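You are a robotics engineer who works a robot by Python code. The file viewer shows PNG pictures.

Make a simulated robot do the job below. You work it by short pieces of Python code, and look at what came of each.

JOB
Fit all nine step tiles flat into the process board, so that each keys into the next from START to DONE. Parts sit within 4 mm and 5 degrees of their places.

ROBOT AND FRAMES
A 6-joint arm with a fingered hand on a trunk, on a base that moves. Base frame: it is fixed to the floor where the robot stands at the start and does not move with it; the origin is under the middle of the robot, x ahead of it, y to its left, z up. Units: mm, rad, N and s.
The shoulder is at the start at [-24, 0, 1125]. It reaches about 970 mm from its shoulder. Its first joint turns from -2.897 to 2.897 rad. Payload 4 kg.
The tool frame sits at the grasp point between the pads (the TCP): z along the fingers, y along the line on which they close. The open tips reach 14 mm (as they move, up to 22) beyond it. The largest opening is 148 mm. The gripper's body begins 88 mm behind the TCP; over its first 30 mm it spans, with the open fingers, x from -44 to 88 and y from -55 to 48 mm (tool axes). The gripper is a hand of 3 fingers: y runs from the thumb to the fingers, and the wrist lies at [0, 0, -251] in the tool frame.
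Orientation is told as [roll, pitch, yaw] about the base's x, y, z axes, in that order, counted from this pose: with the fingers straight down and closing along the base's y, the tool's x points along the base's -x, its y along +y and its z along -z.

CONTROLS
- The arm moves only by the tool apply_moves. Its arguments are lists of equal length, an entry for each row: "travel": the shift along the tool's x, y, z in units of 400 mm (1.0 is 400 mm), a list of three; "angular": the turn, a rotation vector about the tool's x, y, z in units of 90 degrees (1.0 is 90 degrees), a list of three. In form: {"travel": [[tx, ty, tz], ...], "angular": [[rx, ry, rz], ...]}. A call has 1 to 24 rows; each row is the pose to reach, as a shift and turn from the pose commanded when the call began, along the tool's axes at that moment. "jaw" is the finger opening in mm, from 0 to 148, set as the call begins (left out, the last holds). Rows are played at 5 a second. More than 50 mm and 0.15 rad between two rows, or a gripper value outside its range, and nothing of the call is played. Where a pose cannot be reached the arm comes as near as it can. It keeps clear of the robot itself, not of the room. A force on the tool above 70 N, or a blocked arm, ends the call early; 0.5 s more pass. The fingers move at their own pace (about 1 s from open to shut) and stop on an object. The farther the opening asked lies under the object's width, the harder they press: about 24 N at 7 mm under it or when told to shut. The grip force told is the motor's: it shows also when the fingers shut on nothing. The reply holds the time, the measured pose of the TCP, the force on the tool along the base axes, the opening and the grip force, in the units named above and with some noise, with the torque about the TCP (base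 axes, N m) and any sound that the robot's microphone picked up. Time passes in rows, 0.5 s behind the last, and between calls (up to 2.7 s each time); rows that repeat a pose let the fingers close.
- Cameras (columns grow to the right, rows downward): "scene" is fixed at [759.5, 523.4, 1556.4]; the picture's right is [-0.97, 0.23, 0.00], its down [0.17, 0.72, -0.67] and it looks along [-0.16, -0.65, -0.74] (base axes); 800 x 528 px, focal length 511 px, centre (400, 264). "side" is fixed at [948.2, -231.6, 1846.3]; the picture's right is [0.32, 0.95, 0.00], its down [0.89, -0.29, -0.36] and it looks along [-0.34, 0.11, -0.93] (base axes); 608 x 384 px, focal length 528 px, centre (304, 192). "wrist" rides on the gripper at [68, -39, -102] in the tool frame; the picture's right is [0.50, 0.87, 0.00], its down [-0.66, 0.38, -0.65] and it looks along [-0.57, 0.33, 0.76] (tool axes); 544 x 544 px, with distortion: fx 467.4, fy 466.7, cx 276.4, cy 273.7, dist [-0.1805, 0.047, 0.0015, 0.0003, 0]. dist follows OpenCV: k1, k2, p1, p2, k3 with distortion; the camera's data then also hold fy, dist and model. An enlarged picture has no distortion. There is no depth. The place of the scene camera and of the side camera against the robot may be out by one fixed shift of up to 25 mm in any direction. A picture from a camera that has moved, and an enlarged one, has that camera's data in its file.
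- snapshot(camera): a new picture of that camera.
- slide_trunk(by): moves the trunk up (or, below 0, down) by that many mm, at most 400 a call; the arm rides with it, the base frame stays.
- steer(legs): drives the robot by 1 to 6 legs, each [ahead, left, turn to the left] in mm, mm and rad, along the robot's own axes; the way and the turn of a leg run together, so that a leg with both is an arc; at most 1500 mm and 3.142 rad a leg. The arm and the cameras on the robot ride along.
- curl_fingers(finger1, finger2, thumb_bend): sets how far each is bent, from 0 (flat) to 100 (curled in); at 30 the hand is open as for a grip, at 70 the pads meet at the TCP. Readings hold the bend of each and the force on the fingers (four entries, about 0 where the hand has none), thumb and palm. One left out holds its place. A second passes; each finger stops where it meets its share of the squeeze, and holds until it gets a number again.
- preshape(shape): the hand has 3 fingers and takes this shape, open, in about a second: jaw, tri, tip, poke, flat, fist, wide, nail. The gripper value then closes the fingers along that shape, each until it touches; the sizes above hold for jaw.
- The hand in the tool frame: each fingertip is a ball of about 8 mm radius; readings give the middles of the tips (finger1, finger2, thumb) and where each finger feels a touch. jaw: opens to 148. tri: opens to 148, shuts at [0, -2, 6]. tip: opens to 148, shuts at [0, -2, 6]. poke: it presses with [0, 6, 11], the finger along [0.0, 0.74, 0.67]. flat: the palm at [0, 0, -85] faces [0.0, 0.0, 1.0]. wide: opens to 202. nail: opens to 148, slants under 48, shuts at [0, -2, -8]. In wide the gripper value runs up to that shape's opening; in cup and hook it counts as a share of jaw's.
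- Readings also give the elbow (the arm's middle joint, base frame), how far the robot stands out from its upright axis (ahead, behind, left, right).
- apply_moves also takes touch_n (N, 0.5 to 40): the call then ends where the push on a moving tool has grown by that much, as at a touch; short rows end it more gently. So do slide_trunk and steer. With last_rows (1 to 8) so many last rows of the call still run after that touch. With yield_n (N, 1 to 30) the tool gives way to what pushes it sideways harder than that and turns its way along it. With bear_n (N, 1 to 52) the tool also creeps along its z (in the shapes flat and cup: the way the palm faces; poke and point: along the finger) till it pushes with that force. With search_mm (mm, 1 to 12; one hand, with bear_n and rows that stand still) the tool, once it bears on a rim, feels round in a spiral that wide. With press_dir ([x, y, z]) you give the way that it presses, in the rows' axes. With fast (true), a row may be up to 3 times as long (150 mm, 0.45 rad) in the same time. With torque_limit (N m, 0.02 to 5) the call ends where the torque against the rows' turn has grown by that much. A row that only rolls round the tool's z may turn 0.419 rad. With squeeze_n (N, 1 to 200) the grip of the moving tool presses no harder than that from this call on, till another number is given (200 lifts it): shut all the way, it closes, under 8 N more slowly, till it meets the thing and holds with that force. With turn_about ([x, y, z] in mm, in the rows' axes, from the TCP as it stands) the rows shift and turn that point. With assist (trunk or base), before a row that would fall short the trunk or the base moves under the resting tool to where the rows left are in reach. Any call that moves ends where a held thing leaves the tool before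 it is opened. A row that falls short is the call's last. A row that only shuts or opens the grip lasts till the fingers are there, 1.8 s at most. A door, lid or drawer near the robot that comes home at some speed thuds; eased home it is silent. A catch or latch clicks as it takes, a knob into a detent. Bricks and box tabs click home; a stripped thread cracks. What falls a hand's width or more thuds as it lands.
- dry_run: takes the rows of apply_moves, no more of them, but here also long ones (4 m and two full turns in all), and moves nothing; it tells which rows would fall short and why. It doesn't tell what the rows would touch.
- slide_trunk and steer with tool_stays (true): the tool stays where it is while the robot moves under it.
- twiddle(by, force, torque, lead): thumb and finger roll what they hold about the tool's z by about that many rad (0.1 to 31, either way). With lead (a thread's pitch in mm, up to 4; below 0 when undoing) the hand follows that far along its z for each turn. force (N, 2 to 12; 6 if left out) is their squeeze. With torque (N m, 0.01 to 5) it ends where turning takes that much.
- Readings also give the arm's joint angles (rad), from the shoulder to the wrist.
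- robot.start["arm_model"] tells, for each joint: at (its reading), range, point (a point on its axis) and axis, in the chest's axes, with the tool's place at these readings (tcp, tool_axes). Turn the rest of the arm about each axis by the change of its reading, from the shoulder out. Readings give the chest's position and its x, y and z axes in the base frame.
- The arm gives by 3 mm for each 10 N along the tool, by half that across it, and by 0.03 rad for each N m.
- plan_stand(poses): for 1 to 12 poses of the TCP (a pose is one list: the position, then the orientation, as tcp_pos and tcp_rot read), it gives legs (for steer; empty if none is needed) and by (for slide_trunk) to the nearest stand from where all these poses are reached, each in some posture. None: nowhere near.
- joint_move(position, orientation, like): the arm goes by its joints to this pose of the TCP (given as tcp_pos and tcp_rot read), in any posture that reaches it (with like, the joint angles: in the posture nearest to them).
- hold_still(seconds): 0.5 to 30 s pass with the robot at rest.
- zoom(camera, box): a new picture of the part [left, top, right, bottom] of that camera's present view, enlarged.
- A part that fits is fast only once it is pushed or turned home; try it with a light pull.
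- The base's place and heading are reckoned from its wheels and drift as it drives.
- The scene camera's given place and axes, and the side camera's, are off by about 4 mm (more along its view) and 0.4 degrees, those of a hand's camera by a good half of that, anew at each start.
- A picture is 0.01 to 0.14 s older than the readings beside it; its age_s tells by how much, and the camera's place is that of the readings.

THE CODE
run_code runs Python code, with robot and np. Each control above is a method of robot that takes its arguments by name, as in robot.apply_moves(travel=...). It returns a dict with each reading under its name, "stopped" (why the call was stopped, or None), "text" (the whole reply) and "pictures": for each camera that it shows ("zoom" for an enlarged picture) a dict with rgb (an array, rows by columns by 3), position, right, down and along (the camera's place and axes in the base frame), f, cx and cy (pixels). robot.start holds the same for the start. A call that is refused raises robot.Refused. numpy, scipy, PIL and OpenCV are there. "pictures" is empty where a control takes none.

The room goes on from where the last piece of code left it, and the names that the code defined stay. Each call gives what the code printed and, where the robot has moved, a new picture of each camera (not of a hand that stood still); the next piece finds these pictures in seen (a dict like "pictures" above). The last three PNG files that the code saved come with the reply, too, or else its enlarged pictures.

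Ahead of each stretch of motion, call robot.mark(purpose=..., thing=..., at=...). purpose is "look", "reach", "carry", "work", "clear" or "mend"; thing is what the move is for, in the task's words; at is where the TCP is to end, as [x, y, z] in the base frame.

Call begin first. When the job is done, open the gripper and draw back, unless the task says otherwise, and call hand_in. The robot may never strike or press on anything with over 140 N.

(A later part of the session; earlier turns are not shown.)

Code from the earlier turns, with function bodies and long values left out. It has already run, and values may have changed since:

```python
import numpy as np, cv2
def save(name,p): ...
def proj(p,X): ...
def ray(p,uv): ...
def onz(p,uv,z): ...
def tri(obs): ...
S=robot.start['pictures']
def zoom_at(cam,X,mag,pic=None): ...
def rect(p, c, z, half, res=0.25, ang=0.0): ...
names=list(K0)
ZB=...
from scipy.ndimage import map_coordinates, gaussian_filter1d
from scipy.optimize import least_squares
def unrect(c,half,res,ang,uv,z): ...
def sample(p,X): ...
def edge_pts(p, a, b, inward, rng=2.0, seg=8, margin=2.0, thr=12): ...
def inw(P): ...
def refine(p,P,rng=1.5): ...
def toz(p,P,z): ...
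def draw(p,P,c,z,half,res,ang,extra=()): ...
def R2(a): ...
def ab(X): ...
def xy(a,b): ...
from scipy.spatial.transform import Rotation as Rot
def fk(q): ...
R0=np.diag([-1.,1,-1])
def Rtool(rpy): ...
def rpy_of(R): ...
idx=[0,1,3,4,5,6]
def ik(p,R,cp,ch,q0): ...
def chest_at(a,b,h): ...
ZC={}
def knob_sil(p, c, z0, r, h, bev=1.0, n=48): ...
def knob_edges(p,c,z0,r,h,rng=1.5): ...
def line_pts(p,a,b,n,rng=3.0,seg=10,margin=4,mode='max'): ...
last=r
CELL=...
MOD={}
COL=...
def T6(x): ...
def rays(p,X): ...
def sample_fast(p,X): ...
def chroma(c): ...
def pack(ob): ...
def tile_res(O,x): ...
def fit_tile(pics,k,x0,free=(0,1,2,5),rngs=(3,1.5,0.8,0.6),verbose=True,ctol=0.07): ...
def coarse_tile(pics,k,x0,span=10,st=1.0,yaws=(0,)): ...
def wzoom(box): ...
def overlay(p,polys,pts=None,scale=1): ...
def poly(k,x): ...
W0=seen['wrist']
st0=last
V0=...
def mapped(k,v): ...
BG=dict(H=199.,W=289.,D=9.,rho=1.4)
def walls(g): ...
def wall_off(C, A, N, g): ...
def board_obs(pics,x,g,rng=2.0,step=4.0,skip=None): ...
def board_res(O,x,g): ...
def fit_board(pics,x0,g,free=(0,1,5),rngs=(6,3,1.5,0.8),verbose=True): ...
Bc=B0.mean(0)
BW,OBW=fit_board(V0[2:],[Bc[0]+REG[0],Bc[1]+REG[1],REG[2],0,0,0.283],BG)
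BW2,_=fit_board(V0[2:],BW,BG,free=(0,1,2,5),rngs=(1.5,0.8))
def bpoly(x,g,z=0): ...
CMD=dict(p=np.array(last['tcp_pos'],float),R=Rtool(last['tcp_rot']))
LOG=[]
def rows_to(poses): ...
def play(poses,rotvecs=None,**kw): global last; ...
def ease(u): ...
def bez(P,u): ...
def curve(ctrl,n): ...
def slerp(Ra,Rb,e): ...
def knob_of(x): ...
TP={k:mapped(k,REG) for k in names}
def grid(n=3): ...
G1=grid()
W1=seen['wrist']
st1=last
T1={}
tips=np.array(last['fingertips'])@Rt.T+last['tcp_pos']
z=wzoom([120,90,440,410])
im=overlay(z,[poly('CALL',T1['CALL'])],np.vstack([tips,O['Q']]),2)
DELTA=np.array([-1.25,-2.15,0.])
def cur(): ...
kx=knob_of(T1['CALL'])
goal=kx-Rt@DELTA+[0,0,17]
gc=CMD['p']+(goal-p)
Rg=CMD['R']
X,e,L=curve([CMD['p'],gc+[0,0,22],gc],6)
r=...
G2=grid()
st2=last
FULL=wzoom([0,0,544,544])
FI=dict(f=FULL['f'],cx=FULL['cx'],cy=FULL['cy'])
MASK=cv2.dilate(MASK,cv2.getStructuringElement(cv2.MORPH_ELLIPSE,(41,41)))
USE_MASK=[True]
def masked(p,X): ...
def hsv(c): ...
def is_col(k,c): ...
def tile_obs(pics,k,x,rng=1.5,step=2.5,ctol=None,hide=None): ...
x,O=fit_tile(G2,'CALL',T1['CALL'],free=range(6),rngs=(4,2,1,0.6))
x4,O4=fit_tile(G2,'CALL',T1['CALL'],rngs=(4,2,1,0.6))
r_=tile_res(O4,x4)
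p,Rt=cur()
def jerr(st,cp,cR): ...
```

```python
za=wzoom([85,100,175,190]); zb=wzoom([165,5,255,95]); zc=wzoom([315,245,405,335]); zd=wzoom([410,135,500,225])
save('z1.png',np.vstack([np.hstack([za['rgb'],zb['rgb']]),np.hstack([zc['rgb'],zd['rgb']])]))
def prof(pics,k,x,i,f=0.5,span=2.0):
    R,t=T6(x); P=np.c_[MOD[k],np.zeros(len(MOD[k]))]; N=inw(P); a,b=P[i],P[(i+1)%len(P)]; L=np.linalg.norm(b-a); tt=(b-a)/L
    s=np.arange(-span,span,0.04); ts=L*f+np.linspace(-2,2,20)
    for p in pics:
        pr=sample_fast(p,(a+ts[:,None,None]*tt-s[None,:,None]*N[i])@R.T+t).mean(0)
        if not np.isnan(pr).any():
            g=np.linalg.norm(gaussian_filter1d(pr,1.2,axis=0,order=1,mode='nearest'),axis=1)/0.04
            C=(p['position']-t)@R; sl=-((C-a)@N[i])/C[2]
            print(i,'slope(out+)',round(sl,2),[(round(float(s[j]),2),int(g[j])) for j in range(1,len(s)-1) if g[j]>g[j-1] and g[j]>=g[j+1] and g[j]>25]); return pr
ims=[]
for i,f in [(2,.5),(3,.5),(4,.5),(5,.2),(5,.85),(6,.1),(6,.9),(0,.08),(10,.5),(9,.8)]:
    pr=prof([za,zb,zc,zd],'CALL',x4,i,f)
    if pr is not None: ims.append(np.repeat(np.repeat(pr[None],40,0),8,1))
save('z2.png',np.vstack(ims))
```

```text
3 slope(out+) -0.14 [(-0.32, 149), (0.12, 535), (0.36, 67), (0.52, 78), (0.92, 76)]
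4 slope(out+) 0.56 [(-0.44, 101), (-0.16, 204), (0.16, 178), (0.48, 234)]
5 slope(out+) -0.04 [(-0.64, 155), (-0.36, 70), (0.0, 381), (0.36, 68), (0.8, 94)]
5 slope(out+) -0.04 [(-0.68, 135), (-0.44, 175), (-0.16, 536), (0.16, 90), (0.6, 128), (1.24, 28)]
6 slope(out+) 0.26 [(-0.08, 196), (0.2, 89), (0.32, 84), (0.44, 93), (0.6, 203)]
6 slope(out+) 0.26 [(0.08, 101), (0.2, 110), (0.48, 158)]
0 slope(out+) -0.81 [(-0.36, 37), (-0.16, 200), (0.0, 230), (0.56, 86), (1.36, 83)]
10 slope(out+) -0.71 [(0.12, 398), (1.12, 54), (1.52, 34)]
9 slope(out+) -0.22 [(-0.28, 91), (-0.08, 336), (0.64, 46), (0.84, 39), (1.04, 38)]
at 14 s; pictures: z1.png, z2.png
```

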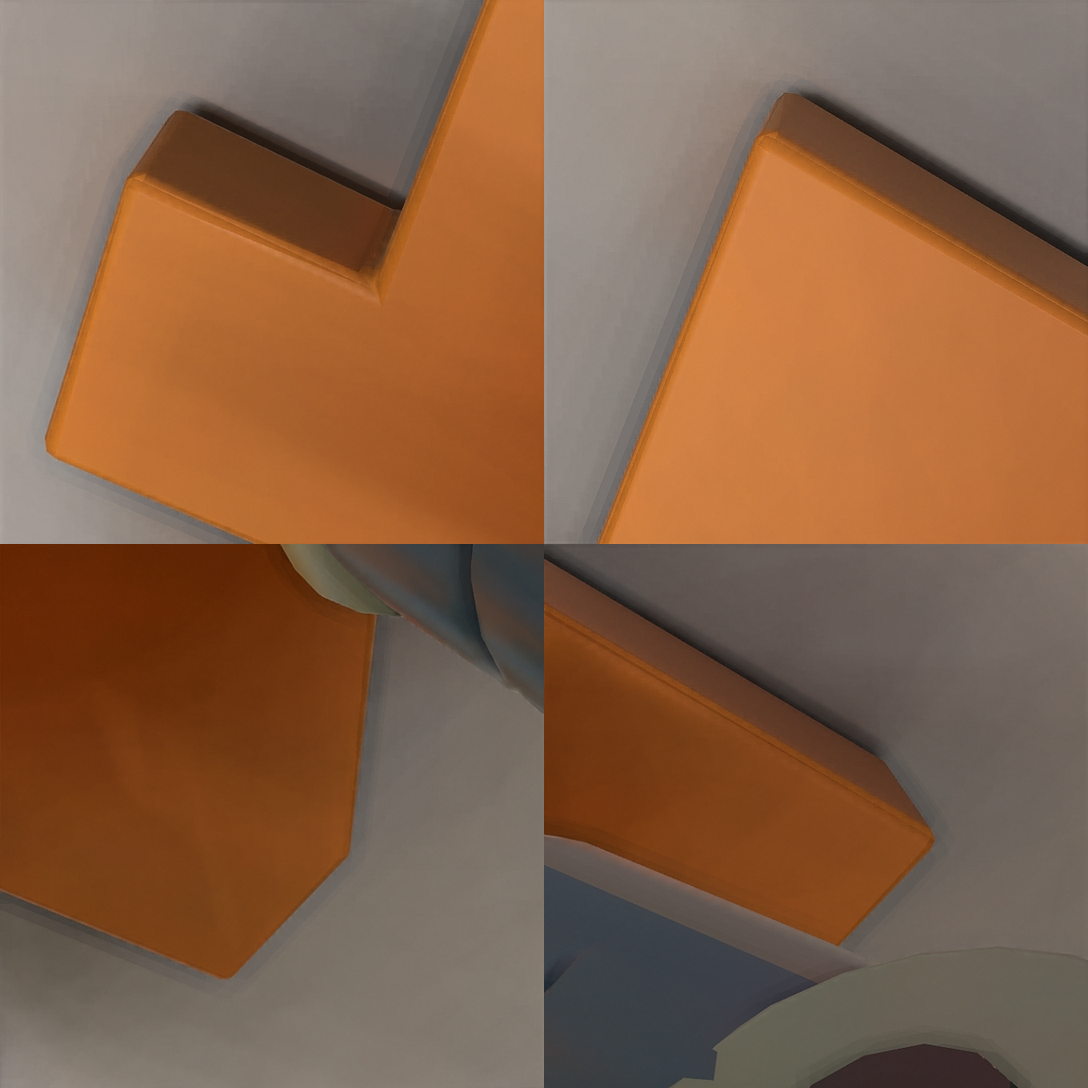

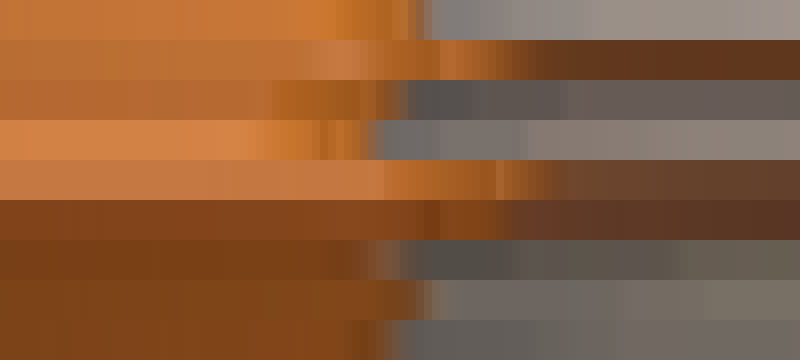

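```python
def camR(p):
    M=np.array([p['right'],p['down'],p['along']]).T; U,_,Vt=np.linalg.svd(M); return U@Vt
for nm,st,p in [('start',robot.start,S['wrist']),('st0',st0,W0),('st0z',st0,V0[0]),('st1',st1,W1),('st1z',st1,G1[0]),('st1z8',st1,G1[8]),('st2',st2,seen['wrist']),('st2z',st2,G2[0]),('st2z',st2,G2[8]),('za',st2,za)]:
    Rt=Rtool(st['tcp_rot']); print(nm,np.round((p['position']-st['tcp_pos'])@Rt,2),np.round(Rot.from_matrix(Rt.T@camR(p)).as_rotvec(),4),p['position'],p['age_s'])
r=robot.snapshot(camera='wrist'); print(r.keys()); print(r['text'])
```

```text
start [  67.02  -41.   -101.19] [-0.6458 -0.372   1.0042] [ 316.  -232.7 1159. ] 0.016
st0 [  67.8   -40.17 -103.  ] [-0.644  -0.3731  1.0011] [ 674.1 -387.3 1160.6] 0.031
st0z [  67.8   -40.17 -103.  ] [-0.644  -0.3731  1.0011] [ 674.1 -387.3 1160.6] 0.031
st1 [  67.41  -41.41 -102.57] [-0.6438 -0.3721  1.    ] [ 685.4 -142.5  963.4] 0.015
st1z [  67.41  -41.41 -102.57] [-0.6438 -0.3721  1.    ] [ 685.4 -142.5  963.4] 0.015
st1z8 [  67.41  -41.41 -102.57] [-0.6438 -0.3721  1.    ] [ 685.4 -142.5  963.4] 0.015
st2 [  67.52  -39.86 -102.44] [-0.6455 -0.3696  1.0006] [ 685.  -142.3  930. ] 0.032
st2z [  67.52  -39.86 -102.44] [-0.6455 -0.3696  1.0006] [ 685.  -142.3  930. ] 0.032
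st2z [  67.52  -39.86 -102.44] [-0.6455 -0.3696  1.0006] [ 685.  -142.3  930. ] 0.032
za [  67.52  -39.86 -102.44] [-0.6455 -0.3696  1.0006] [ 685.  -142.3  930. ] 0.032
dict_keys(['stopped', 'text', 'taken', 'pictures'])
taken
at 14 s; pictures: none, as the robot has not moved
```

```python
from scipy.spatial import cKDTree
RHO=0.7; GROW=0.2; TH=8.0
def edge_off(m):  # m>0: camera is outside, the wall shows
    return GROW+np.where(m>0,RHO*m-0.12,-RHO+RHO*np.sqrt(1+m*m)+RHO*m)
def tile_obs(pics,k,x,rng=1.5,step=2.5,ctol=None,hide=None):
    R,t=T6(x); P=np.c_[MOD[k],np.zeros(len(MOD[k]))]; N=inw(P); out=[]
    s=np.arange(-rng-1.3,rng+0.55,0.06); kb=t+R@np.array([6.,0,0]); ax=R[:,2]
    for p in pics:
        C=(p['position']-t)@R
        for i in range(len(P)):
            a,b=P[i],P[(i+1)%len(P)]; L=np.linalg.norm(b-a); tt=(b-a)/L; mg=1.6+0.5*rng
            if L<2*mg+1.5: continue
            sl=-((C-a)@N[i])/C[2]
            if 0.0<sl<0.14: continue
            a=a-edge_off(sl)*N[i]
            m=max(1,int((L-2*mg)/step)); es=np.linspace(mg,L-mg,m+1); ts=es[:-1,None]+(es[1]-es[0])*np.linspace(0,1,10)[None]
            M=(a+ts.mean(1)[:,None]*tt)@R.T+t; uv=proj(p,M); H,W=p['rgb'].shape[:2]
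            vis=(uv[:,0]>0)&(uv[:,0]<W)&(uv[:,1]>0)&(uv[:,1]<H)&~masked(p,M)
            D=rays(p,M)
            for hh in (4,9,14,18): vis&=np.linalg.norm(np.cross(kb+ax*hh-p['position'],D),axis=1)>9.5
            if hide is not None: vis&=~hide(p,M)
            if not vis.any(): continue
            ts=ts[vis]; PR=sample_fast(p,(a+ts[:,:,None,None]*tt-s[None,None,:,None]*N[i])@R.T+t).mean(1)
            for j in range(len(ts)):
                pr=PR[j]
                if np.isnan(pr).any(): continue
                ci=pr[:6].mean(0)
                if not is_col(k,ci)[0]: continue
                g=np.linalg.norm(gaussian_filter1d(pr,2.6,axis=0,order=1,mode='nearest'),axis=1)/0.06
                gm=g[12:-6].max(); pk=[u for u in range(12,len(s)-6) if g[u]>=g[u-1] and g[u]>g[u+1] and g[u]>max(22,0.4*gm)]
                if not pk: continue
                u=max([v for v in pk if s[v]-s[pk[0]]<0.95],key=lambda v:g[v]); dd=0.5*(g[u-1]-g[u+1])/(g[u-1]-2*g[u]+g[u+1])
                q=(a+ts[j].mean()*tt-(s[u]+0.06*dd)*N[i])@R.T+t
                out.append((p,rays(p,q),a,tt,N[i],q,i))
    return out
def per_edge(O,r_): return [(i,int((O['I']==i).sum()),round(float(np.median(r_[O['I']==i])),2)) for i in sorted(set(O['I'].tolist()))]
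x6,O=fit_tile(G2,'CALL',x4,free=range(6),rngs=(1.5,1,0.6)); print(per_edge(O,tile_res(O,x6)))
x4,O=fit_tile(G2,'CALL',x4,rngs=(1.5,1,0.6)); print(per_edge(O,tile_res(O,x4)))
USE_MASK[0]=False
for k in ['CALL','MAKE','QUOTE']:
    y,O=fit_tile(G1,k,T1[k],rngs=(1.5,1,0.6)); print('  ',per_edge(O,tile_res(O,y))); T1[k]=y
USE_MASK[0]=True
CO=np.array([67.5,-40.3,-102.3]); CRm=Rot.from_rotvec([-0.6448,-0.3717,1.0015]).as_matrix()
def tool_of(p): R=camR(p)@CRm.T; return p['position']-R@CO,R
def in_hand(x,p): tp,tR=tool_of(p); R,t=T6(x); return (t-tp)@tR,tR.T@R
def tool_for(x,ih): R,t=T6(x); tR=R@ih[1].T; return t-tR@ih[0],tR
def tile_at(tp,tR,ih): return np.r_[tp+tR@ih[0],Rot.from_matrix(tR@ih[1]).as_euler('xyz')]
def cell_pose(k,B,da=0,db=0,dz=0,dyaw=0):
    R,t=T6(B); return np.r_[t+R@np.array([CELL[k][0]+da,CELL[k][1]+db,TH+dz]),B[3],B[4],B[5]+dyaw]
IH=in_hand(x4,G2[0]); tp,tR=tool_of(G2[0]); print('tool',tp,rpy_of(tR),'cmd',CMD['p'],rpy_of(CMD['R']),'knob in tool',(knob_of(x4)-tp)@tR)
def dense(P,st=2.):
    return np.vstack([np.linspace(P[i],P[(i+1)%len(P)],max(2,int(np.linalg.norm(P[(i+1)%len(P)]-P[i])/st)),endpoint=False) for i in range(len(P))])
PLACED={}
def inside(P,q): return cv2.pointPolygonTest(np.float32(P[:,:2]),(float(q[0]),float(q[1])),True)
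def clearance(k,poses,ih,B):
    # least height of the held tile's underside over things it comes within 3 mm of, along the rows
    out=[]; prev=(CMD['p'],CMD['R']); Rb,tb=T6(B)
    others={j:(PLACED.get(j) if j in PLACED else TP[j]) for j in names if j!=k}
    for pose in poses:
        w=99
        for u in (0.33,0.66,1):
            x=tile_at(prev[0]+(pose[0]-prev[0])*u,slerp(prev[1],pose[1],u),ih); P=poly(k,x); zb=x[2]-TH; Dn=dense(P,4)
            for j,y in others.items():
                if np.linalg.norm(y[:2]-x[:2])>150: continue
                if inside(P,knob_of(y))>-10: w=min(w,zb-(y[2]+18))
                Pj=poly(j,y)
                if max(inside(Pj,q) for q in Dn)>-3: w=min(w,zb-y[2])
            L=(Dn-tb)@Rb; onrim=(abs(L[:,0])<122)&(abs(L[:,1])<180)&~((abs(L[:,0])<96)&(abs(L[:,1])<141))
            if onrim.any(): w=min(w,zb-(B[2]+9))
        out.append(int(round(w))); prev=pose
    return out
BOARD=np.r_[BW2[:2]/2+BW[:2]/2,811.8,0,0,BW[5]]
xt=cell_pose('CALL',BOARD,da=-0.5,db=-1.0,dz=15); gp,gR=tool_for(xt,IH); gR=Rtool([0,0,rpy_of(gR)[2]]); print(gp,rpy_of(gR))
s0=CMD['p']; top=max(s0[2]+48,gp[2]+22)
X,e,L=curve([s0,np.r_[s0[:2],top],np.r_[s0[:2],top],np.r_[gp[:2],top],np.r_[gp[:2],top],gp],13)
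hz=np.linalg.norm(X[:,:2]-s0[:2],axis=1)/np.linalg.norm(gp[:2]-s0[:2])
poses=[(x,slerp(CMD['R'],gR,u)) for x,u in zip(X,hz)]
print(np.round(X,1)); print(clearance('CALL',poses,IH,BOARD))
```

```text
CALL [729.89 -83.54 812.47] [-0.0123 -0.0203  0.3467] n 62 edges 9 med 0.014 p80 0.022
[(0, 5, -0.01), (1, 1, 0.01), (2, 2, -0.15), (3, 5, 0.02), (4, 3, -0.04), (5, 10, -0.01), (6, 32, 0.0), (9, 3, -0.02), (10, 1, 0.23)]
CALL [729.53 -83.65 813.4 ] [0.   0.   0.35] n 61 edges 8 med 0.017 p80 0.097
[(0, 5, -0.09), (1, 1, 0.11), (2, 2, 0.07), (3, 5, 0.08), (4, 3, -0.11), (5, 10, -0.05), (6, 32, 0.0), (9, 3, -0.63)]
CALL [731.01 -83.79 812.21] [0.     0.     0.3374] n 85 edges 10 med 0.02 p80 0.049
   [(0, 23, 0.01), (1, 1, 0.05), (2, 3, -0.0), (3, 5, 0.04), (4, 3, -0.06), (5, 11, -0.05), (6, 34, 0.01), (7, 1, -0.11), (9, 1, -0.46), (10, 3, -0.12)]
MAKE [825.23 -56.61 812.62] [0.     0.     0.3229] n 50 edges 7 med 0.018 p80 0.053
   [(0, 20, 0.01), (1, 8, -0.1), (2, 4, -0.03), (4, 1, -0.15), (6, 13, 0.01), (9, 3, -0.18), (10, 1, -0.05)]
QUOTE [787.34  74.2  812.04] [ 0.      0.     -2.9259] n 112 edges 11 med 0.04 p80 0.128
   [(0, 36, 0.03), (1, 7, -0.21), (2, 3, -0.16), (3, 4, -0.19), (4, 1, -0.13), (5, 1, -0.28), (6, 39, 0.03), (7, 9, -0.08), (8, 5, -0.27), (9, 5, -0.07), (10, 2, -0.02)]
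tool [736.10174283 -82.02528277 828.01372474] [ 0.00121915 -0.00390722  0.33056832] cmd [736.09470707 -81.01346644 827.88923971] [0.         0.         0.33513546] knob in tool [ 0.80162976  0.69193459 14.60827437]
[ 844.78116182 -251.6934609   849.41044057] [0.         0.         0.26535231]
[[ 736.1  -81.1  835.1]
 [ 737.   -82.4  847.4]
 [ 742.6  -91.2  860.3]
 [ 753.1 -107.7  867.5]
 [ 765.8 -127.6  871.1]
 [ 779.6 -149.3  872.9]
 [ 793.8 -171.6  873.6]
 [ 807.6 -193.4  873.5]
 [ 820.5 -213.5  872.4]
 [ 831.7 -231.1  870.2]
 [ 840.4 -244.9  865.7]
 [ 844.5 -251.3  856.6]
 [ 844.8 -251.7  849.4]]
[99, 99, 99, 99, 99, 28, 30, 30, 29, 27, 22, 13, 6]
at 14 s; pictures: none, as the robot has not moved
```

```python
gR=Rtool([0,0,0.269]); poses=[(x,slerp(CMD['R'],gR,u)) for x,u in zip(X,hz)]
robot.mark(purpose='carry',thing='step tile CALL',at=(gp-[0,0,15]).tolist())
r=play(poses); print(r['fingertips'],r.get('touch'),r['joint angles'])
```

```text
t 16.6 tcp [843.2, -253.1, 850.6] [0.0, 0.0, 0.266] err [-1.6 -1.4  1.2] [ 0.     0.    -0.003] F [0.5, 0.3, -0.8] M [-0.03, 0.02, 0.01] open 8.8 grip 16.2 | stopped: None
[[11.3, 6.5, 4.7], [-12.1, 8.3, 4.7], [0.1, -9.1, 5.4]] [[6.7, 4.6, 5.1], [-7.7, 5.7, 4.8], [0.4, -3.3, 5.2]] [0.272, 0.735, 0.0, 1.574, 0.054, 0.705, -1.868]
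at 17 s; pictures: scene, wrist, side
```

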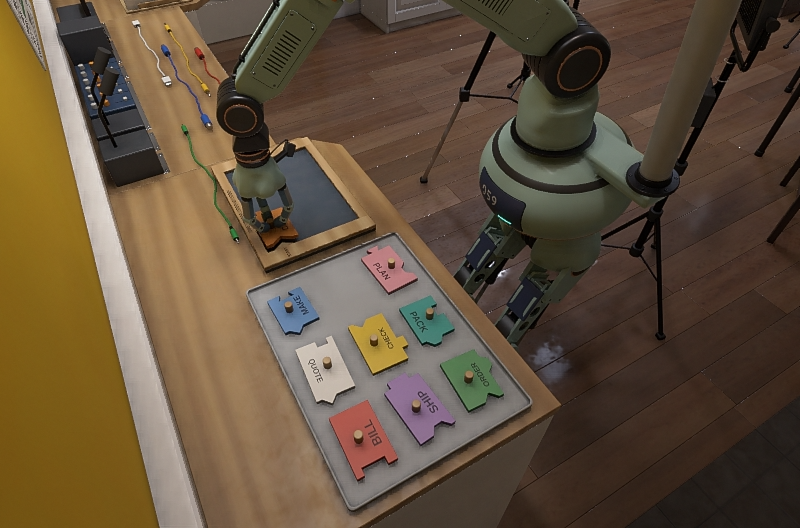

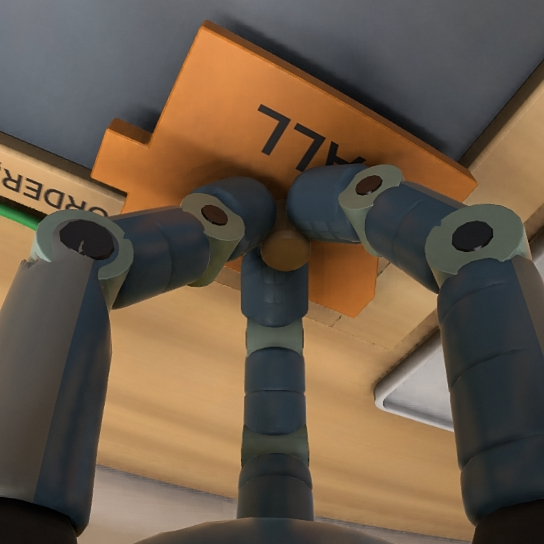

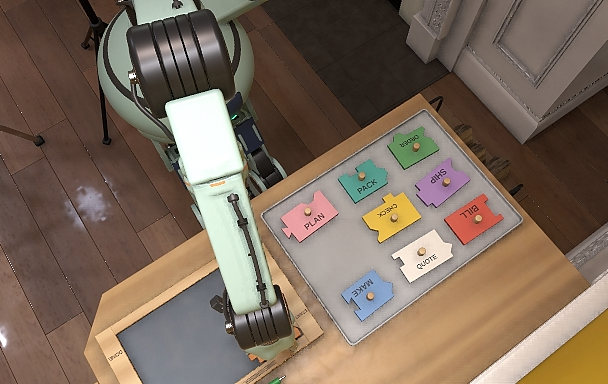

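```python
from matplotlib.path import Path as MPath
```

```text
Traceback (most recent call last):
  File "code23", line 2, in <module>
    from matplotlib.path import Path as MPath
ModuleNotFoundError: No module named 'matplotlib'
at 17 s; pictures: none, as the robot has not moved
```

```python
def hider(k,x,mg=2.0):
    P=poly(k,x); R,t=T6(x); Pl=np.float32(MOD[k])
    def h(p,M):
        out=np.zeros(len(M),bool); C=(p['position']-t)@R; Ml=(M-t)@R
        for zz in (0,-TH/2,-TH):
            q=C+(Ml-C)*((zz-C[2])/(Ml[:,2]-C[2]))[:,None]
            out|=np.array([cv2.pointPolygonTest(Pl,(float(u[0]),float(u[1])),True)>-mg for u in q])
        return out
    return h
def flt(ob,hide):
    if not ob: return ob
    p=ob[0][0]; Q=np.array([o[5] for o in ob]); m=masked(p,Q)
    if hide is not None: m|=hide(p,Q)
    return [o for o,mm in zip(ob,m) if not mm]
def fit_board(pics,x0,g,free=(0,1,5),rngs=(4,2,1),verbose=True,hide=None):
    x=np.array(x0,float); free=list(free)
    for rng in rngs:
        O=pack(flt(board_obs(pics,x,g,rng,step=2.5),hide))
        def f(v): y=x.copy(); y[free]=v; return board_res(O,y,g)
        s=least_squares(f,x[free],loss='cauchy',f_scale=0.12*max(1,rng),x_scale=np.array([1,1,1,.01,.01,.01])[free]); x[free]=s.x
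    if verbose: print('board',np.round(x[:3],2),np.round(x[3:],4),per_edge(O,s.fun),'med',round(float(np.median(abs(s.fun))),3))
    return x,O
def rel(k,x,B):
    R,t=T6(B); Rx,tx=T6(x); l=(tx-t)@R; e=Rot.from_matrix(R.T@Rx).as_euler('xyz')
    return np.r_[l[0]-CELL[k][0],l[1]-CELL[k][1],l[2]-TH,e]
G3=grid(); tp,tR=tool_of(G3[0]); print('tool err',np.round(tp-CMD['p'],2),np.round(Rot.from_matrix(tR@CMD['R'].T).as_rotvec(),4))
x3,O=fit_tile(G3,'CALL',tile_at(tp,tR,in_hand(x6,G2[0])),free=range(6),rngs=(2,1,0.6)); print(per_edge(O,tile_res(O,x3)))
ih=in_hand(x3,G3[0]); print('in hand',np.round(ih[0],2),np.round(Rot.from_matrix(R0.T@ih[1]).as_euler('xyz'),4))
B3,OB3=fit_board(G3,BOARD,BG,hide=hider('CALL',x3)); print('board diff',np.round(B3-BOARD,4))
print('rel',np.round(rel('CALL',x3,B3),4))
FULL=wzoom([0,0,544,544])
save('z1.png',overlay(FULL,[poly('CALL',x3),bpoly(B3,BG),bpoly(B3,BG,9)],np.vstack([O['Q'],OB3['Q']]),2))
z=zoom_at('scene',knob_of(x3)+[0,0,-5],8); save('z2.png',z)
za=wzoom([0,110,120,230]); zb=wzoom([424,60,544,180]); save('z3.png',np.hstack([overlay(p,[],OB3['Q']) for p in (za,zb)]))
```

```text
tool err [-0.03 -1.61  1.33] [-0.0017 -0.0006 -0.0023]
CALL [ 838.29 -254.01  835.31] [-0.0158 -0.0125  0.2829] n 61 edges 8 med 0.011 p80 0.021
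[(0, 5, 0.01), (2, 2, -0.08), (3, 5, 0.0), (4, 3, -0.07), (5, 10, -0.01), (6, 32, 0.0), (7, 1, 0.42), (9, 3, -0.03)]
in hand [ 6.43  1.05 15.43] [-0.0141 -0.0124  0.0162]
board [ 802.13 -366.18  811.8 ] [0.     0.     0.2841] [(0, 14, 0.0), (3, 16, 0.01)] med 0.017
board diff [-6.610e-01 -8.387e-01  0.000e+00  0.000e+00  0.000e+00 -7.000e-04]
rel [ 1.4920e-01 -1.4628e+00  1.5508e+01 -1.5800e-02 -1.2500e-02 -1.2000e-03]
at 17 s; pictures: z1.png, z2.png, z3.png
```

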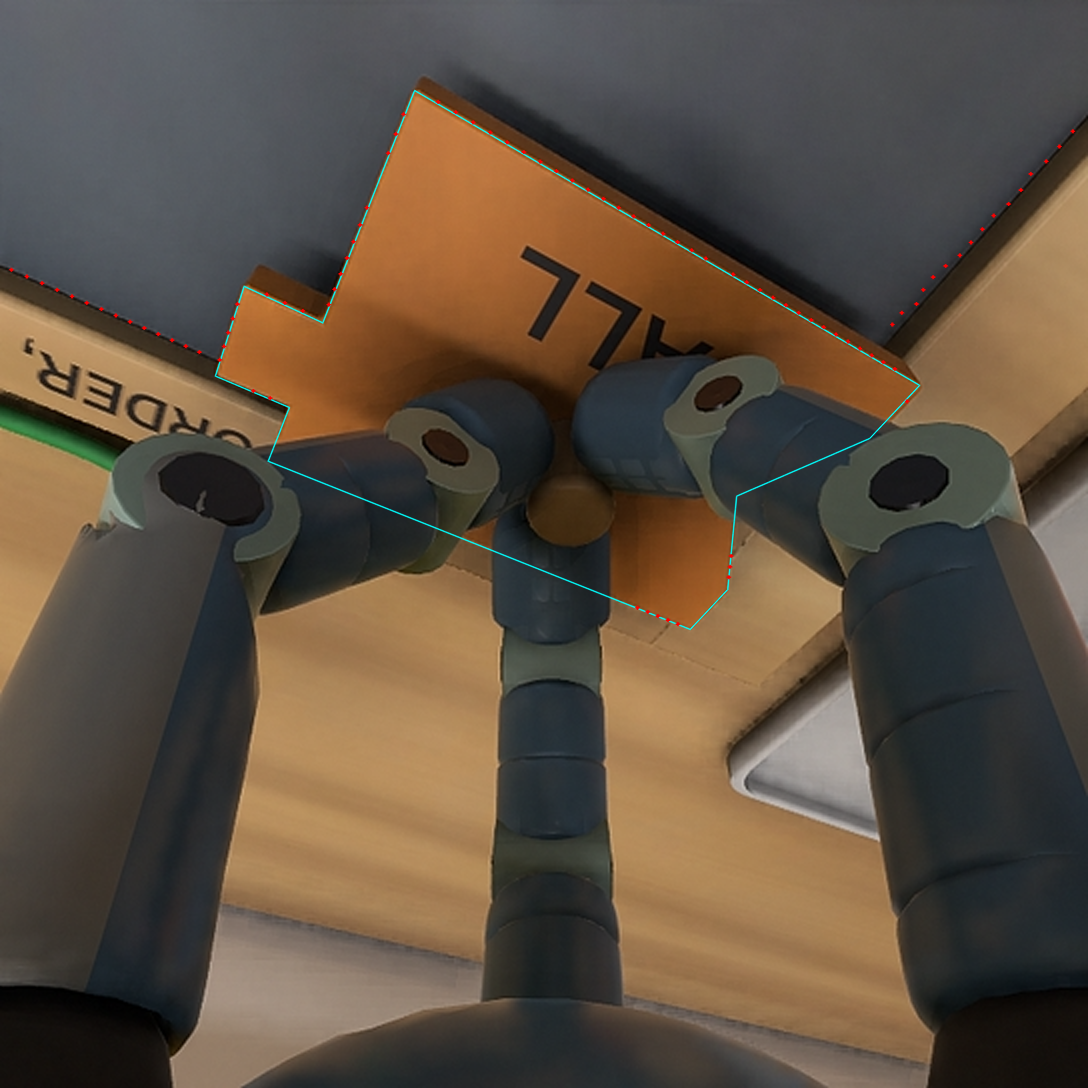

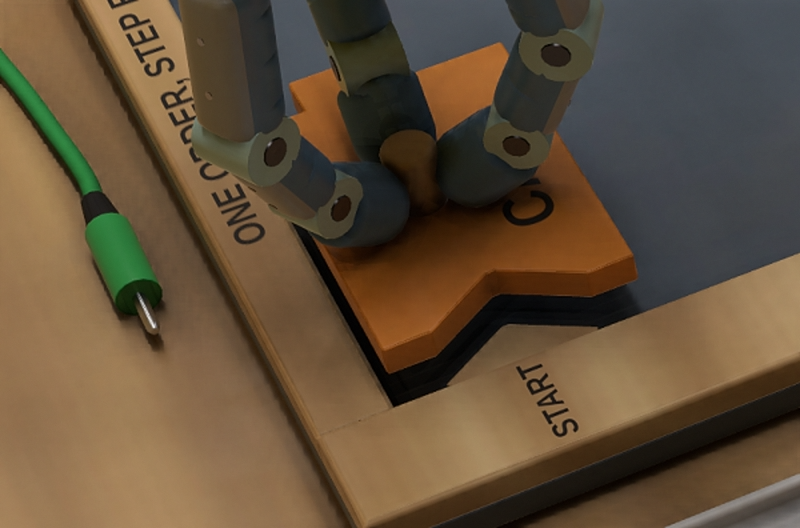

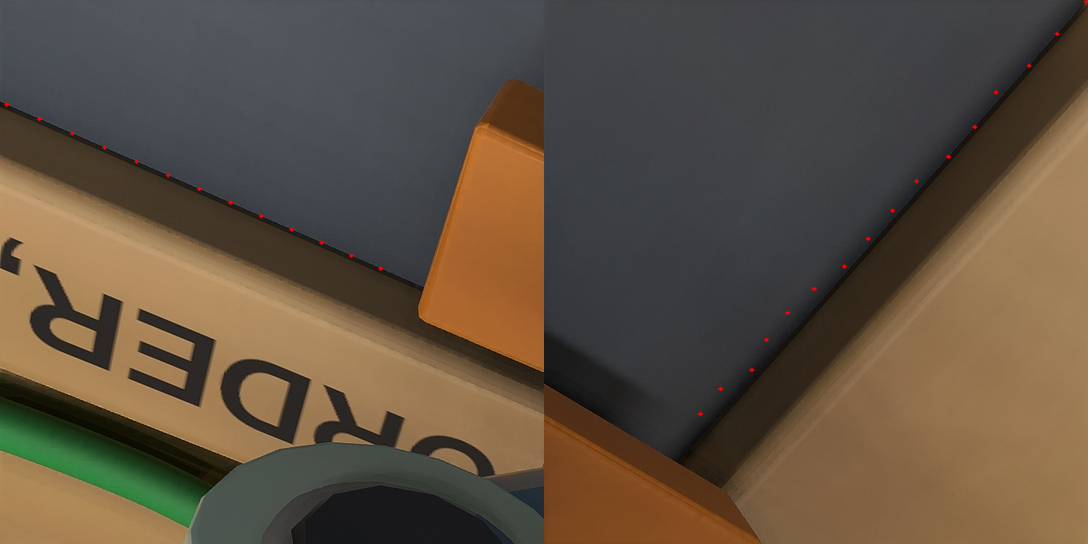

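```python
def bprof(pics,B,i,pos,lo=-6,hi=45,st=0.05):
    R,t=T6(B); a,b,n=walls(BG)[i]; tt=(b-a)/np.linalg.norm(b-a); s=np.arange(lo,hi,st); acc=np.full((len(s),3),np.nan)
    for p in pics:
        pr=sample_fast(p,(a+(pos+np.linspace(-2,2,20))[:,None,None]*tt-s[None,:,None]*n)@R.T+t).mean(0)
        m=~np.isnan(pr[:,0])&np.isnan(acc[:,0]); acc[m]=pr[m]
    C=(pics[0]['position']-t)@R
    return s,acc,((C-a)@n),C[2]
def plot(curves,lo,hi,H=200,W=1200):
    ims=[]
    for s,pr,u,z in curves:
        im=np.full((H,W,3),255,np.uint8)
        for v in range(int(lo),int(hi)+1):
            xx=int((v-lo)/(hi-lo)*W); cv2.line(im,(xx,0),(xx,H),(220,220,220),1); cv2.putText(im,str(v),(xx+2,12),0,0.4,(0,0,0))
        m=~np.isnan(pr[:,0])
        for c,col in enumerate([(255,0,0),(0,160,0),(0,0,255)]):
            cv2.polylines(im,[np.stack([(s[m]-lo)/(hi-lo)*W,H-1-pr[m,c]*(H-15)/240],-1).astype(np.int32)],False,col,1)
        cv2.putText(im,f'slope {u/z:.2f} z {z:.0f}',(10,40),0,0.6,(0,0,0)); ims.append(im)
    return np.vstack(ims)
cs=[bprof([za],B3,0,115,-4,12),bprof([zb],B3,3,110,-4,12),bprof(V0[2:],BW,0,115,-4,12),bprof(V0[2:],BW,3,100,-4,12),bprof(V0[2:],BW,2,260,-4,12)]
save('z1.png',plot(cs,-4,12))
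```

```text
at 17 s; pictures: z1.png
```

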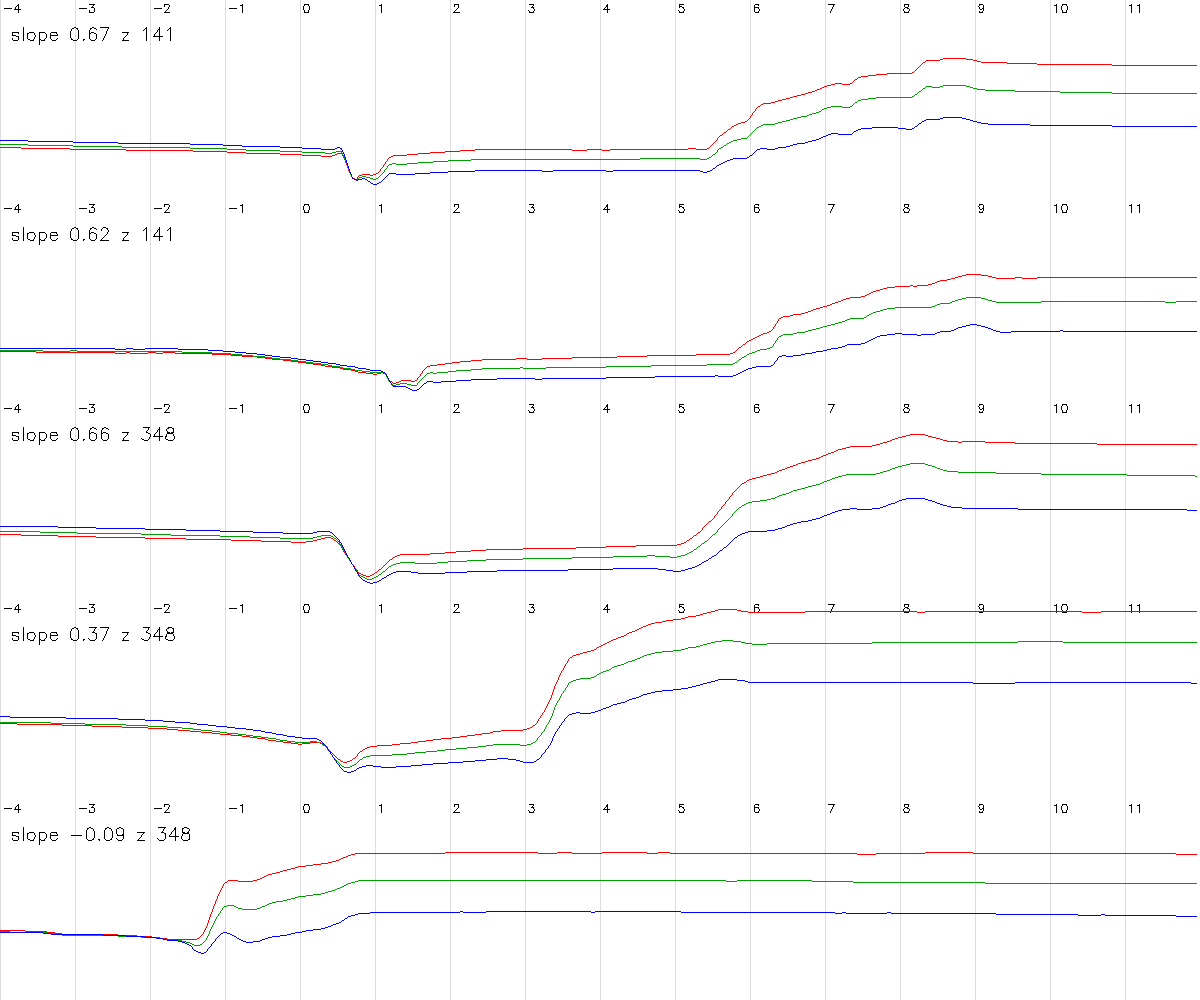

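```python
BG=dict(H=199.,W=289.,D=10.,rho=2.0)
def board_obs(pics,x,g,rng=2.0,step=4.0,skip=None):
    R,t=T6(x); out=[]; s=np.arange(-rng-1.2,rng+1.8,0.06)
    for p in pics:
        C=(p['position']-t)@R
        for i,(a,b,n) in enumerate(walls(g)):
            L=np.linalg.norm(b-a); tt=(b-a)/L; off=wall_off(C,a,n,g); m=int((L-12)/step); es=np.linspace(6,L-6,m+1); ts=es[:-1,None]+(es[1]-es[0])*np.linspace(0,1,10)[None]
            sl=((C-a)@n)/C[2]
            if -0.01<sl<0.12: continue
            uv=proj(p,(a+ts.mean(1)[:,None]*tt)@R.T+t); H,W=p['rgb'].shape[:2]; vis=(uv[:,0]>-20)&(uv[:,0]<W+20)&(uv[:,1]>-20)&(uv[:,1]<H+20)
            if not vis.any(): continue
            ts=ts[vis]; PR=sample_fast(p,(a+off*n+ts[:,:,None,None]*tt-s[None,None,:,None]*n)@R.T+t).mean(1)
            for j in range(len(ts)):
                pr=PR[j]
                if np.isnan(pr).any(): continue
                ci=pr[:6].mean(0); co=pr[-8:].mean(0)
                if not(ci[2]>0.9*ci[0] and ci[2]<1.6*ci[0] and ci.sum()>60): continue
                if not(co[0]>1.25*co[2] and co[0]>co[1]>co[2]): continue
                d=gaussian_filter1d(pr,2.0,axis=0,order=1,mode='nearest')/0.06
                gq=-(d[:,2]*0.6+d[:,1]*0.4) if sl>0 else d[:,0]
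                u=12+np.argmax(gq[12:-20])
                if gq[u]<18 or gq[u-1]>gq[u] or gq[u+1]>gq[u]: continue
                dd=0.5*(gq[u-1]-gq[u+1])/(gq[u-1]-2*gq[u]+gq[u+1])
                q=(a+ts[j].mean()*tt+(off-s[u]-0.06*dd)*n)@R.T+t
                out.append((p,rays(p,q),a,tt,n,q,i))
    return out
USE_MASK[0]=False
BWa,_=fit_board(V0[2:],BOARD,BG,rngs=(2,1)); BWb,_=fit_board(V0[2:],BOARD,BG,free=(0,1,2,5),rngs=(2,1))
# fixed cameras: size of the opening
for cam,zf in [('side',825.),('scene',826.)]:
    pics=[ZC[c][cam] for c in ZC]+[ZB[cam]]
    x=np.array([Bc[0],Bc[1],zf,0,0,0.283])
    for rng in (4,2,1):
        O=pack(board_obs(pics,x,BG,rng))
        def f(v): y=x.copy(); y[[0,1,5]]=v[:3]; return board_res(O,y,dict(BG,H=v[3],W=v[4]))
        s=least_squares(f,[x[0],x[1],x[5],199,289],loss='cauchy',f_scale=0.2); x[[0,1,5]]=s.x[:3]
    print(cam,np.round(s.x,3),per_edge(O,s.fun))
USE_MASK[0]=True
B3,OB3=fit_board(G3,BOARD,BG,hide=hider('CALL',x3),rngs=(2,1)); print('board diff',np.round(B3-BOARD,4))
np.set_printoptions(suppress=True)
print('rel',np.round(rel('CALL',x3,B3),4))
save('z3.png',np.hstack([overlay(p,[],OB3['Q']) for p in (za,zb)]))
```

```text
board [ 802.59 -365.57  811.8 ] [0.     0.     0.2847] [(0, 118, 0.0), (2, 26, 0.45), (3, 56, 0.0)] med 0.012
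board [ 803.01 -365.14  811.  ] [0.     0.     0.2848] [(0, 118, -0.0), (2, 26, -0.01), (3, 56, 0.0)] med 0.01
side [ 7.95374e+02 -3.71249e+02  2.84000e-01  1.98271e+02  2.89000e+02] [(0, 55, -0.0), (2, 123, 0.01)]
scene [ 7.94273e+02 -3.65557e+02  2.85000e-01  1.98647e+02  2.91135e+02] [(0, 121, -0.01), (1, 102, -0.01), (2, 128, -0.0), (3, 67, -0.0)]
board [ 801.8  -365.97  811.8 ] [0.     0.     0.2853] [(0, 14, -0.0), (3, 16, -0.0)] med 0.003
board diff [-9.887e-01 -6.301e-01  0.000e+00  0.000e+00  0.000e+00  5.000e-04]
rel [ 0.5229 -1.8353 15.508  -0.0158 -0.0125 -0.0024]
at 17 s; pictures: z3.png
```

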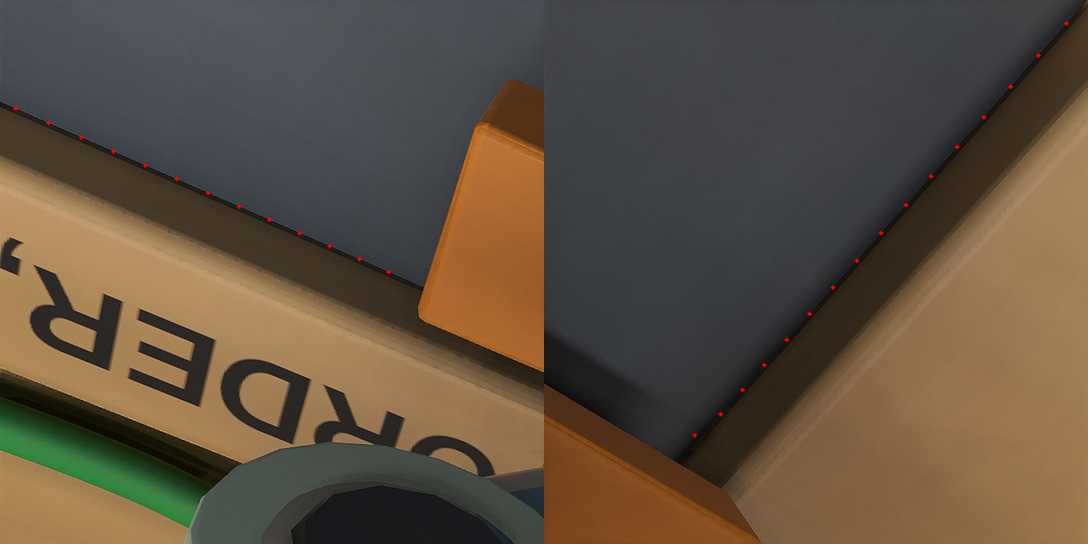

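```python
st3=last
HIST=[(st0,W0,np.array(st0['tcp_pos']),Rtool(st0['tcp_rot'])),(st1,G1[0],LOG[0][1],Rtool(LOG[0][2])),(st2,G2[0],LOG[2][1],Rtool(LOG[2][2])),(st3,G3[0],CMD['p'].copy(),CMD['R'].copy())]
RT=Rot.from_euler('z',0.285).as_matrix()
CHm=np.array(st0['chest axes']).T; CPm=np.array([253.07,-266.5,1129.0])
def report(h):
    st,p,cp,cR=h; tp,tR=tool_of(p); q=np.array(st['joint angles']); fp,fR=fk(q); fp=CPm+CHm@fp; fR=CHm@fR
    qc,_=ik(cp,cR,CPm,CHm,q); qm,_=ik(tp,tR,CPm,CHm,q)
    print('cam-cmd',np.round((tp-cp)@RT,2),np.round(Rot.from_matrix(tR@cR.T).as_rotvec()@RT*1e3,1),'| fk-cam',np.round((fp-tp)@RT,2),np.round(Rot.from_matrix(fR@tR.T).as_rotvec()@RT*1e3,1),'| read-cam',np.round((st['tcp_pos']-tp)@RT,2),'| q-qcmd',np.round((q-qc)[idx]*1e3,1),'| qcam-qcmd',np.round((qm-qc)[idx]*1e3,1))
for h in HIST: report(h)
```

```text
cam-cmd [-0.21 -0.01  0.7 ] [-1.3 -0.8 -0.1] | fk-cam [-1.05  0.18 -1.4 ] [1.3 1.6 0.6] | read-cam [ 0.21  0.01 -0.7 ] | q-qcmd [ 0.7 -1.6  4.6 -0.2 -2.4 -1.3] | qcam-qcmd [-0.1 -2.1  0.8 -1.  -0.   0.9]
cam-cmd [-0.42  0.28  0.61] [-1.2 -4.2 -5. ] | fk-cam [-1.45 -0.03  0.08] [1.1 1.5 0.4] | read-cam [-0.11  1.17 -0.23] | q-qcmd [-1.  -5.6  9.5 -1.1 -6.5  6.6] | qcam-qcmd [-1.4 -3.6  5.4 -3.5 -5.8  9.4]
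cam-cmd [-0.28 -0.97  0.12] [ 1.4 -3.8 -4.6] | fk-cam [-0.28  0.05 -0.52] [-0.6  0.2 -1.4] | read-cam [ 0.22 -0.66 -0.11] | q-qcmd [ 2.  -1.5  5.7  1.3 -7.9  2.8] | qcam-qcmd [ 2.5 -2.3  5.1  2.7 -6.8 -0.2]
cam-cmd [-0.48 -1.54  1.33] [-1.8 -0.1 -2.3] | fk-cam [-0.89  0.37 -0.3 ] [ 1.1 -0.3  0.3] | read-cam [-1.43  0.64 -0.14] | q-qcmd [ 2.5 -4.1  5.2 -0.3 -1.6 -0.2] | qcam-qcmd [ 2.2 -2.8  1.1 -2.2  1.1  1.9]
at 17 s; pictures: none, as the robot has not moved
```

```python
def bvec(a,b,z): return RT@np.array([a,b,z],float)
s0=CMD['p'].copy()
zs=np.cumsum([2,3,3,3,2,1.2,1,0.8,0.8]); lat=np.minimum(1,np.arange(1,len(zs)+1)/2)
poses=[(s0+bvec(-1.2*u,0,-z),CMD['R']) for z,u in zip(zs,lat)]
r=play(poses,touch_n=2); print(r['text'])
```

```text
t 18.8 tcp [843.4, -251.9, 835.2] [0.0, 0.0, 0.266] err [0. 0. 0.] [0. 0. 0.] F [0.0, 0.0, 0.8] M [0.02, -0.04, -0.01] open 9.0 grip 17.1 | stopped: stopped in row 9: the force on the tool changed by as much as was asked; the commanded pose now lies on the row's line, as far along as the tool got
t: 18.8
tcp_pos: [843.4, -251.9, 835.2]
tcp_rot: [0.0, 0.0, 0.266]
wrist_force: [0.0, 0.0, 0.8]
torque: [0.02, -0.04, -0.01]
opening: 9.0
grip_force: 17.1
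shape: jaw
bend: [68.0, 67.0, 69.0]
finger forces: [16.3, 17.3, 0.0, 0.0, 11.9, 0.0]
fingertips: [[11.3, 6.5, 4.7], [-12.1, 8.3, 4.7], [0.1, -9.1, 5.4]]
touch: [[5.4, 5.8, 5.6], [-6.6, 6.0, 5.8], [-0.3, -3.0, 5.5]]
joint angles: [0.271, 0.761, 0.0, 1.578, 0.056, 0.675, -1.868]
elbow: [596.7, -250.0, 1333.7]
joints allow a turn about the tool's z of: [4.887, -1.047]
trunk travel left (down, up): [-275.0, 42.0]
robot x, y, heading: [306.9, -250.5, 0.283]
stands out: [572.0, 278.0, 355.0, 260.0]
chest position: [253.0, -266.5, 1129.0]
chest axes: [[0.9525, 0.2744, -0.1322], [-0.2768, 0.9609, 0.0], [0.127, 0.0366, 0.9912]]
stops so far: 1
stopped in row 9: the force on the tool changed by as much as was asked; the commanded pose now lies on the row's line, as far along as the tool got
at 19 s; pictures: scene, wrist, side
```

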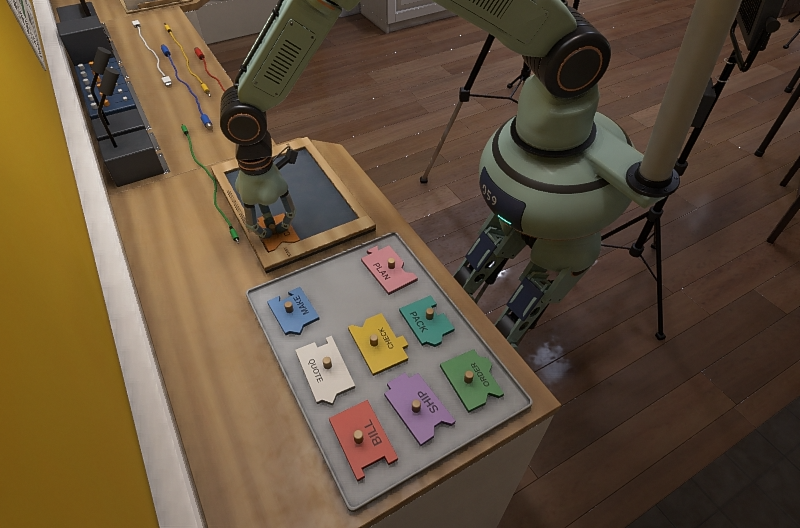

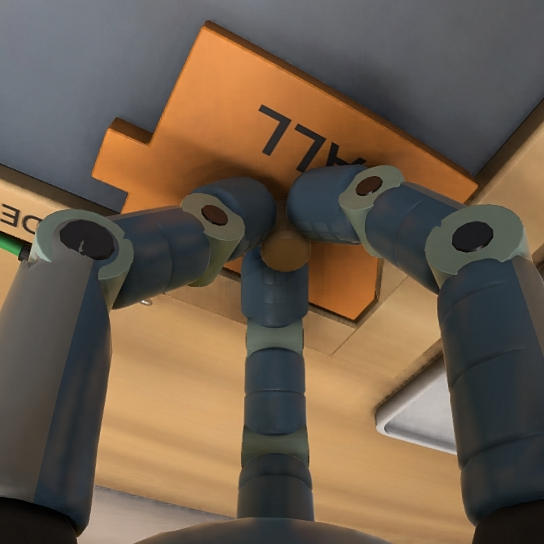

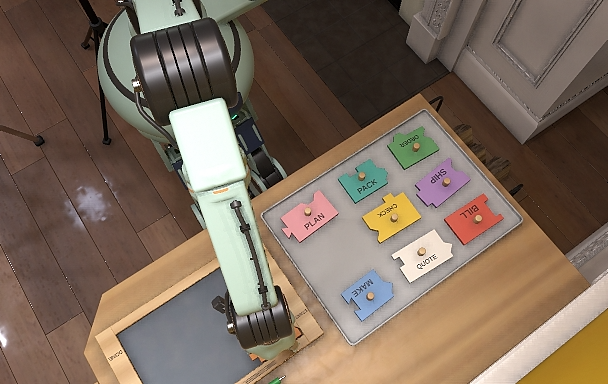

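```python
CMD['p']=np.r_[poses[-1][0][:2],835.1]; CMD['R']=poses[-1][1]
def play(poses,rotvecs=None,**kw):
    global last
    tr,an=rows_to(poses)
    if rotvecs is not None: an=[(np.array(v)/(np.pi/2)).tolist() for v in rotvecs]
    r=robot.apply_moves(travel=tr,angular=an,**kw); last=r
    if r['stopped']:
        import re
        m=re.search(r'row (\d+)',r['stopped'])
        if "row's line" in r['stopped'] and m:
            i=int(m.group(1))-1; a=poses[i-1][0] if i>0 else CMD['p']; b=poses[i][0]; d=b-a
            u=((np.array(r['tcp_pos'])-a)@d)/max(d@d,1e-9); CMD['p']=a+u*d; CMD['R']=poses[i][1]
        else: CMD['p']=np.array(r['tcp_pos'],float); CMD['R']=Rtool(r['tcp_rot'])
    else: CMD['p'],CMD['R']=np.array(poses[-1][0],float),poses[-1][1]
    LOG.append((r['t'],CMD['p'].copy(),rpy_of(CMD['R']),r['tcp_pos'],r['tcp_rot']))
    print('t',r['t'],'tcp',r['tcp_pos'],r['tcp_rot'],'F',r['wrist_force'],r.get('mean force',''),'M',r['torque'],'open',r['opening'],'grip',r['grip_force'],'| stopped:',r['stopped'])
    return r
def look():
    G=grid(); HIST.append((last,G[0],CMD['p'].copy(),CMD['R'].copy())); report(HIST[-1]); return G
G4=look(); tp,tR=tool_of(G4[0])
x4_,O=fit_tile(G4,'CALL',tile_at(tp,tR,ih),free=range(6),rngs=(2,1,0.6)); print(per_edge(O,tile_res(O,x4_)))
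ih4=in_hand(x4_,G4[0]); print('in hand',np.round(ih4[0],2),np.round(Rot.from_matrix(R0.T@ih4[1]).as_euler('xyz'),4))
B4,OB4=fit_board(G4,B3,BG,hide=hider('CALL',x4_),rngs=(2,1)); print('board diff',np.round(B4-B3,4))
print('rel',np.round(rel('CALL',x4_,B4),4)); print('corner z',np.round(poly('CALL',x4_)[:,2],2))
z=zoom_at('scene',knob_of(x4_)+[0,0,-5],8); save('z2.png',z)
za=wzoom([0,130,140,270]); zb=wzoom([404,110,544,250]); zc=wzoom([280,230,420,370]); save('z3.png',np.hstack([overlay(p,[poly('CALL',x4_)],OB4['Q']) for p in (za,zb,zc)]))
```

```text
cam-cmd [-0.95 -1.38 -0.59] [-1.9 -1.2 -3. ] | fk-cam [-0.94  0.74  0.33] [ 1.3  0.8 -0.6] | read-cam [0.76 1.57 0.69] | q-qcmd [ 1.8 -2.9  7.7  0.  -5.4  1.7] | qcam-qcmd [ 2.1 -0.6  4.  -1.6 -5.   2. ]
CALL [ 836.97 -254.05  818.58] [-0.0092 -0.0291  0.2777] n 61 edges 8 med 0.011 p80 0.015
[(0, 5, 0.0), (2, 2, -0.15), (3, 5, 0.02), (4, 3, -0.08), (5, 10, -0.01), (6, 32, 0.0), (9, 3, -0.01), (10, 1, 0.4)]
in hand [ 6.06  1.23 15.93] [-0.0073 -0.0278  0.0117]
board [ 800.94 -367.99  811.8 ] [0.     0.     0.2853] [(0, 10, 0.0), (3, 12, 0.0)] med 0.003
board diff [-0.8605 -2.0157  0.      0.      0.     -0.    ]
rel [ 0.6399  0.1922 -1.2241 -0.0092 -0.0291 -0.0076]
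corner z [819.11 819.92 819.57 819.68 819.2  819.09 818.04 817.23 817.56 818.29
 818.73]
at 19 s; pictures: z2.png, z3.png
```

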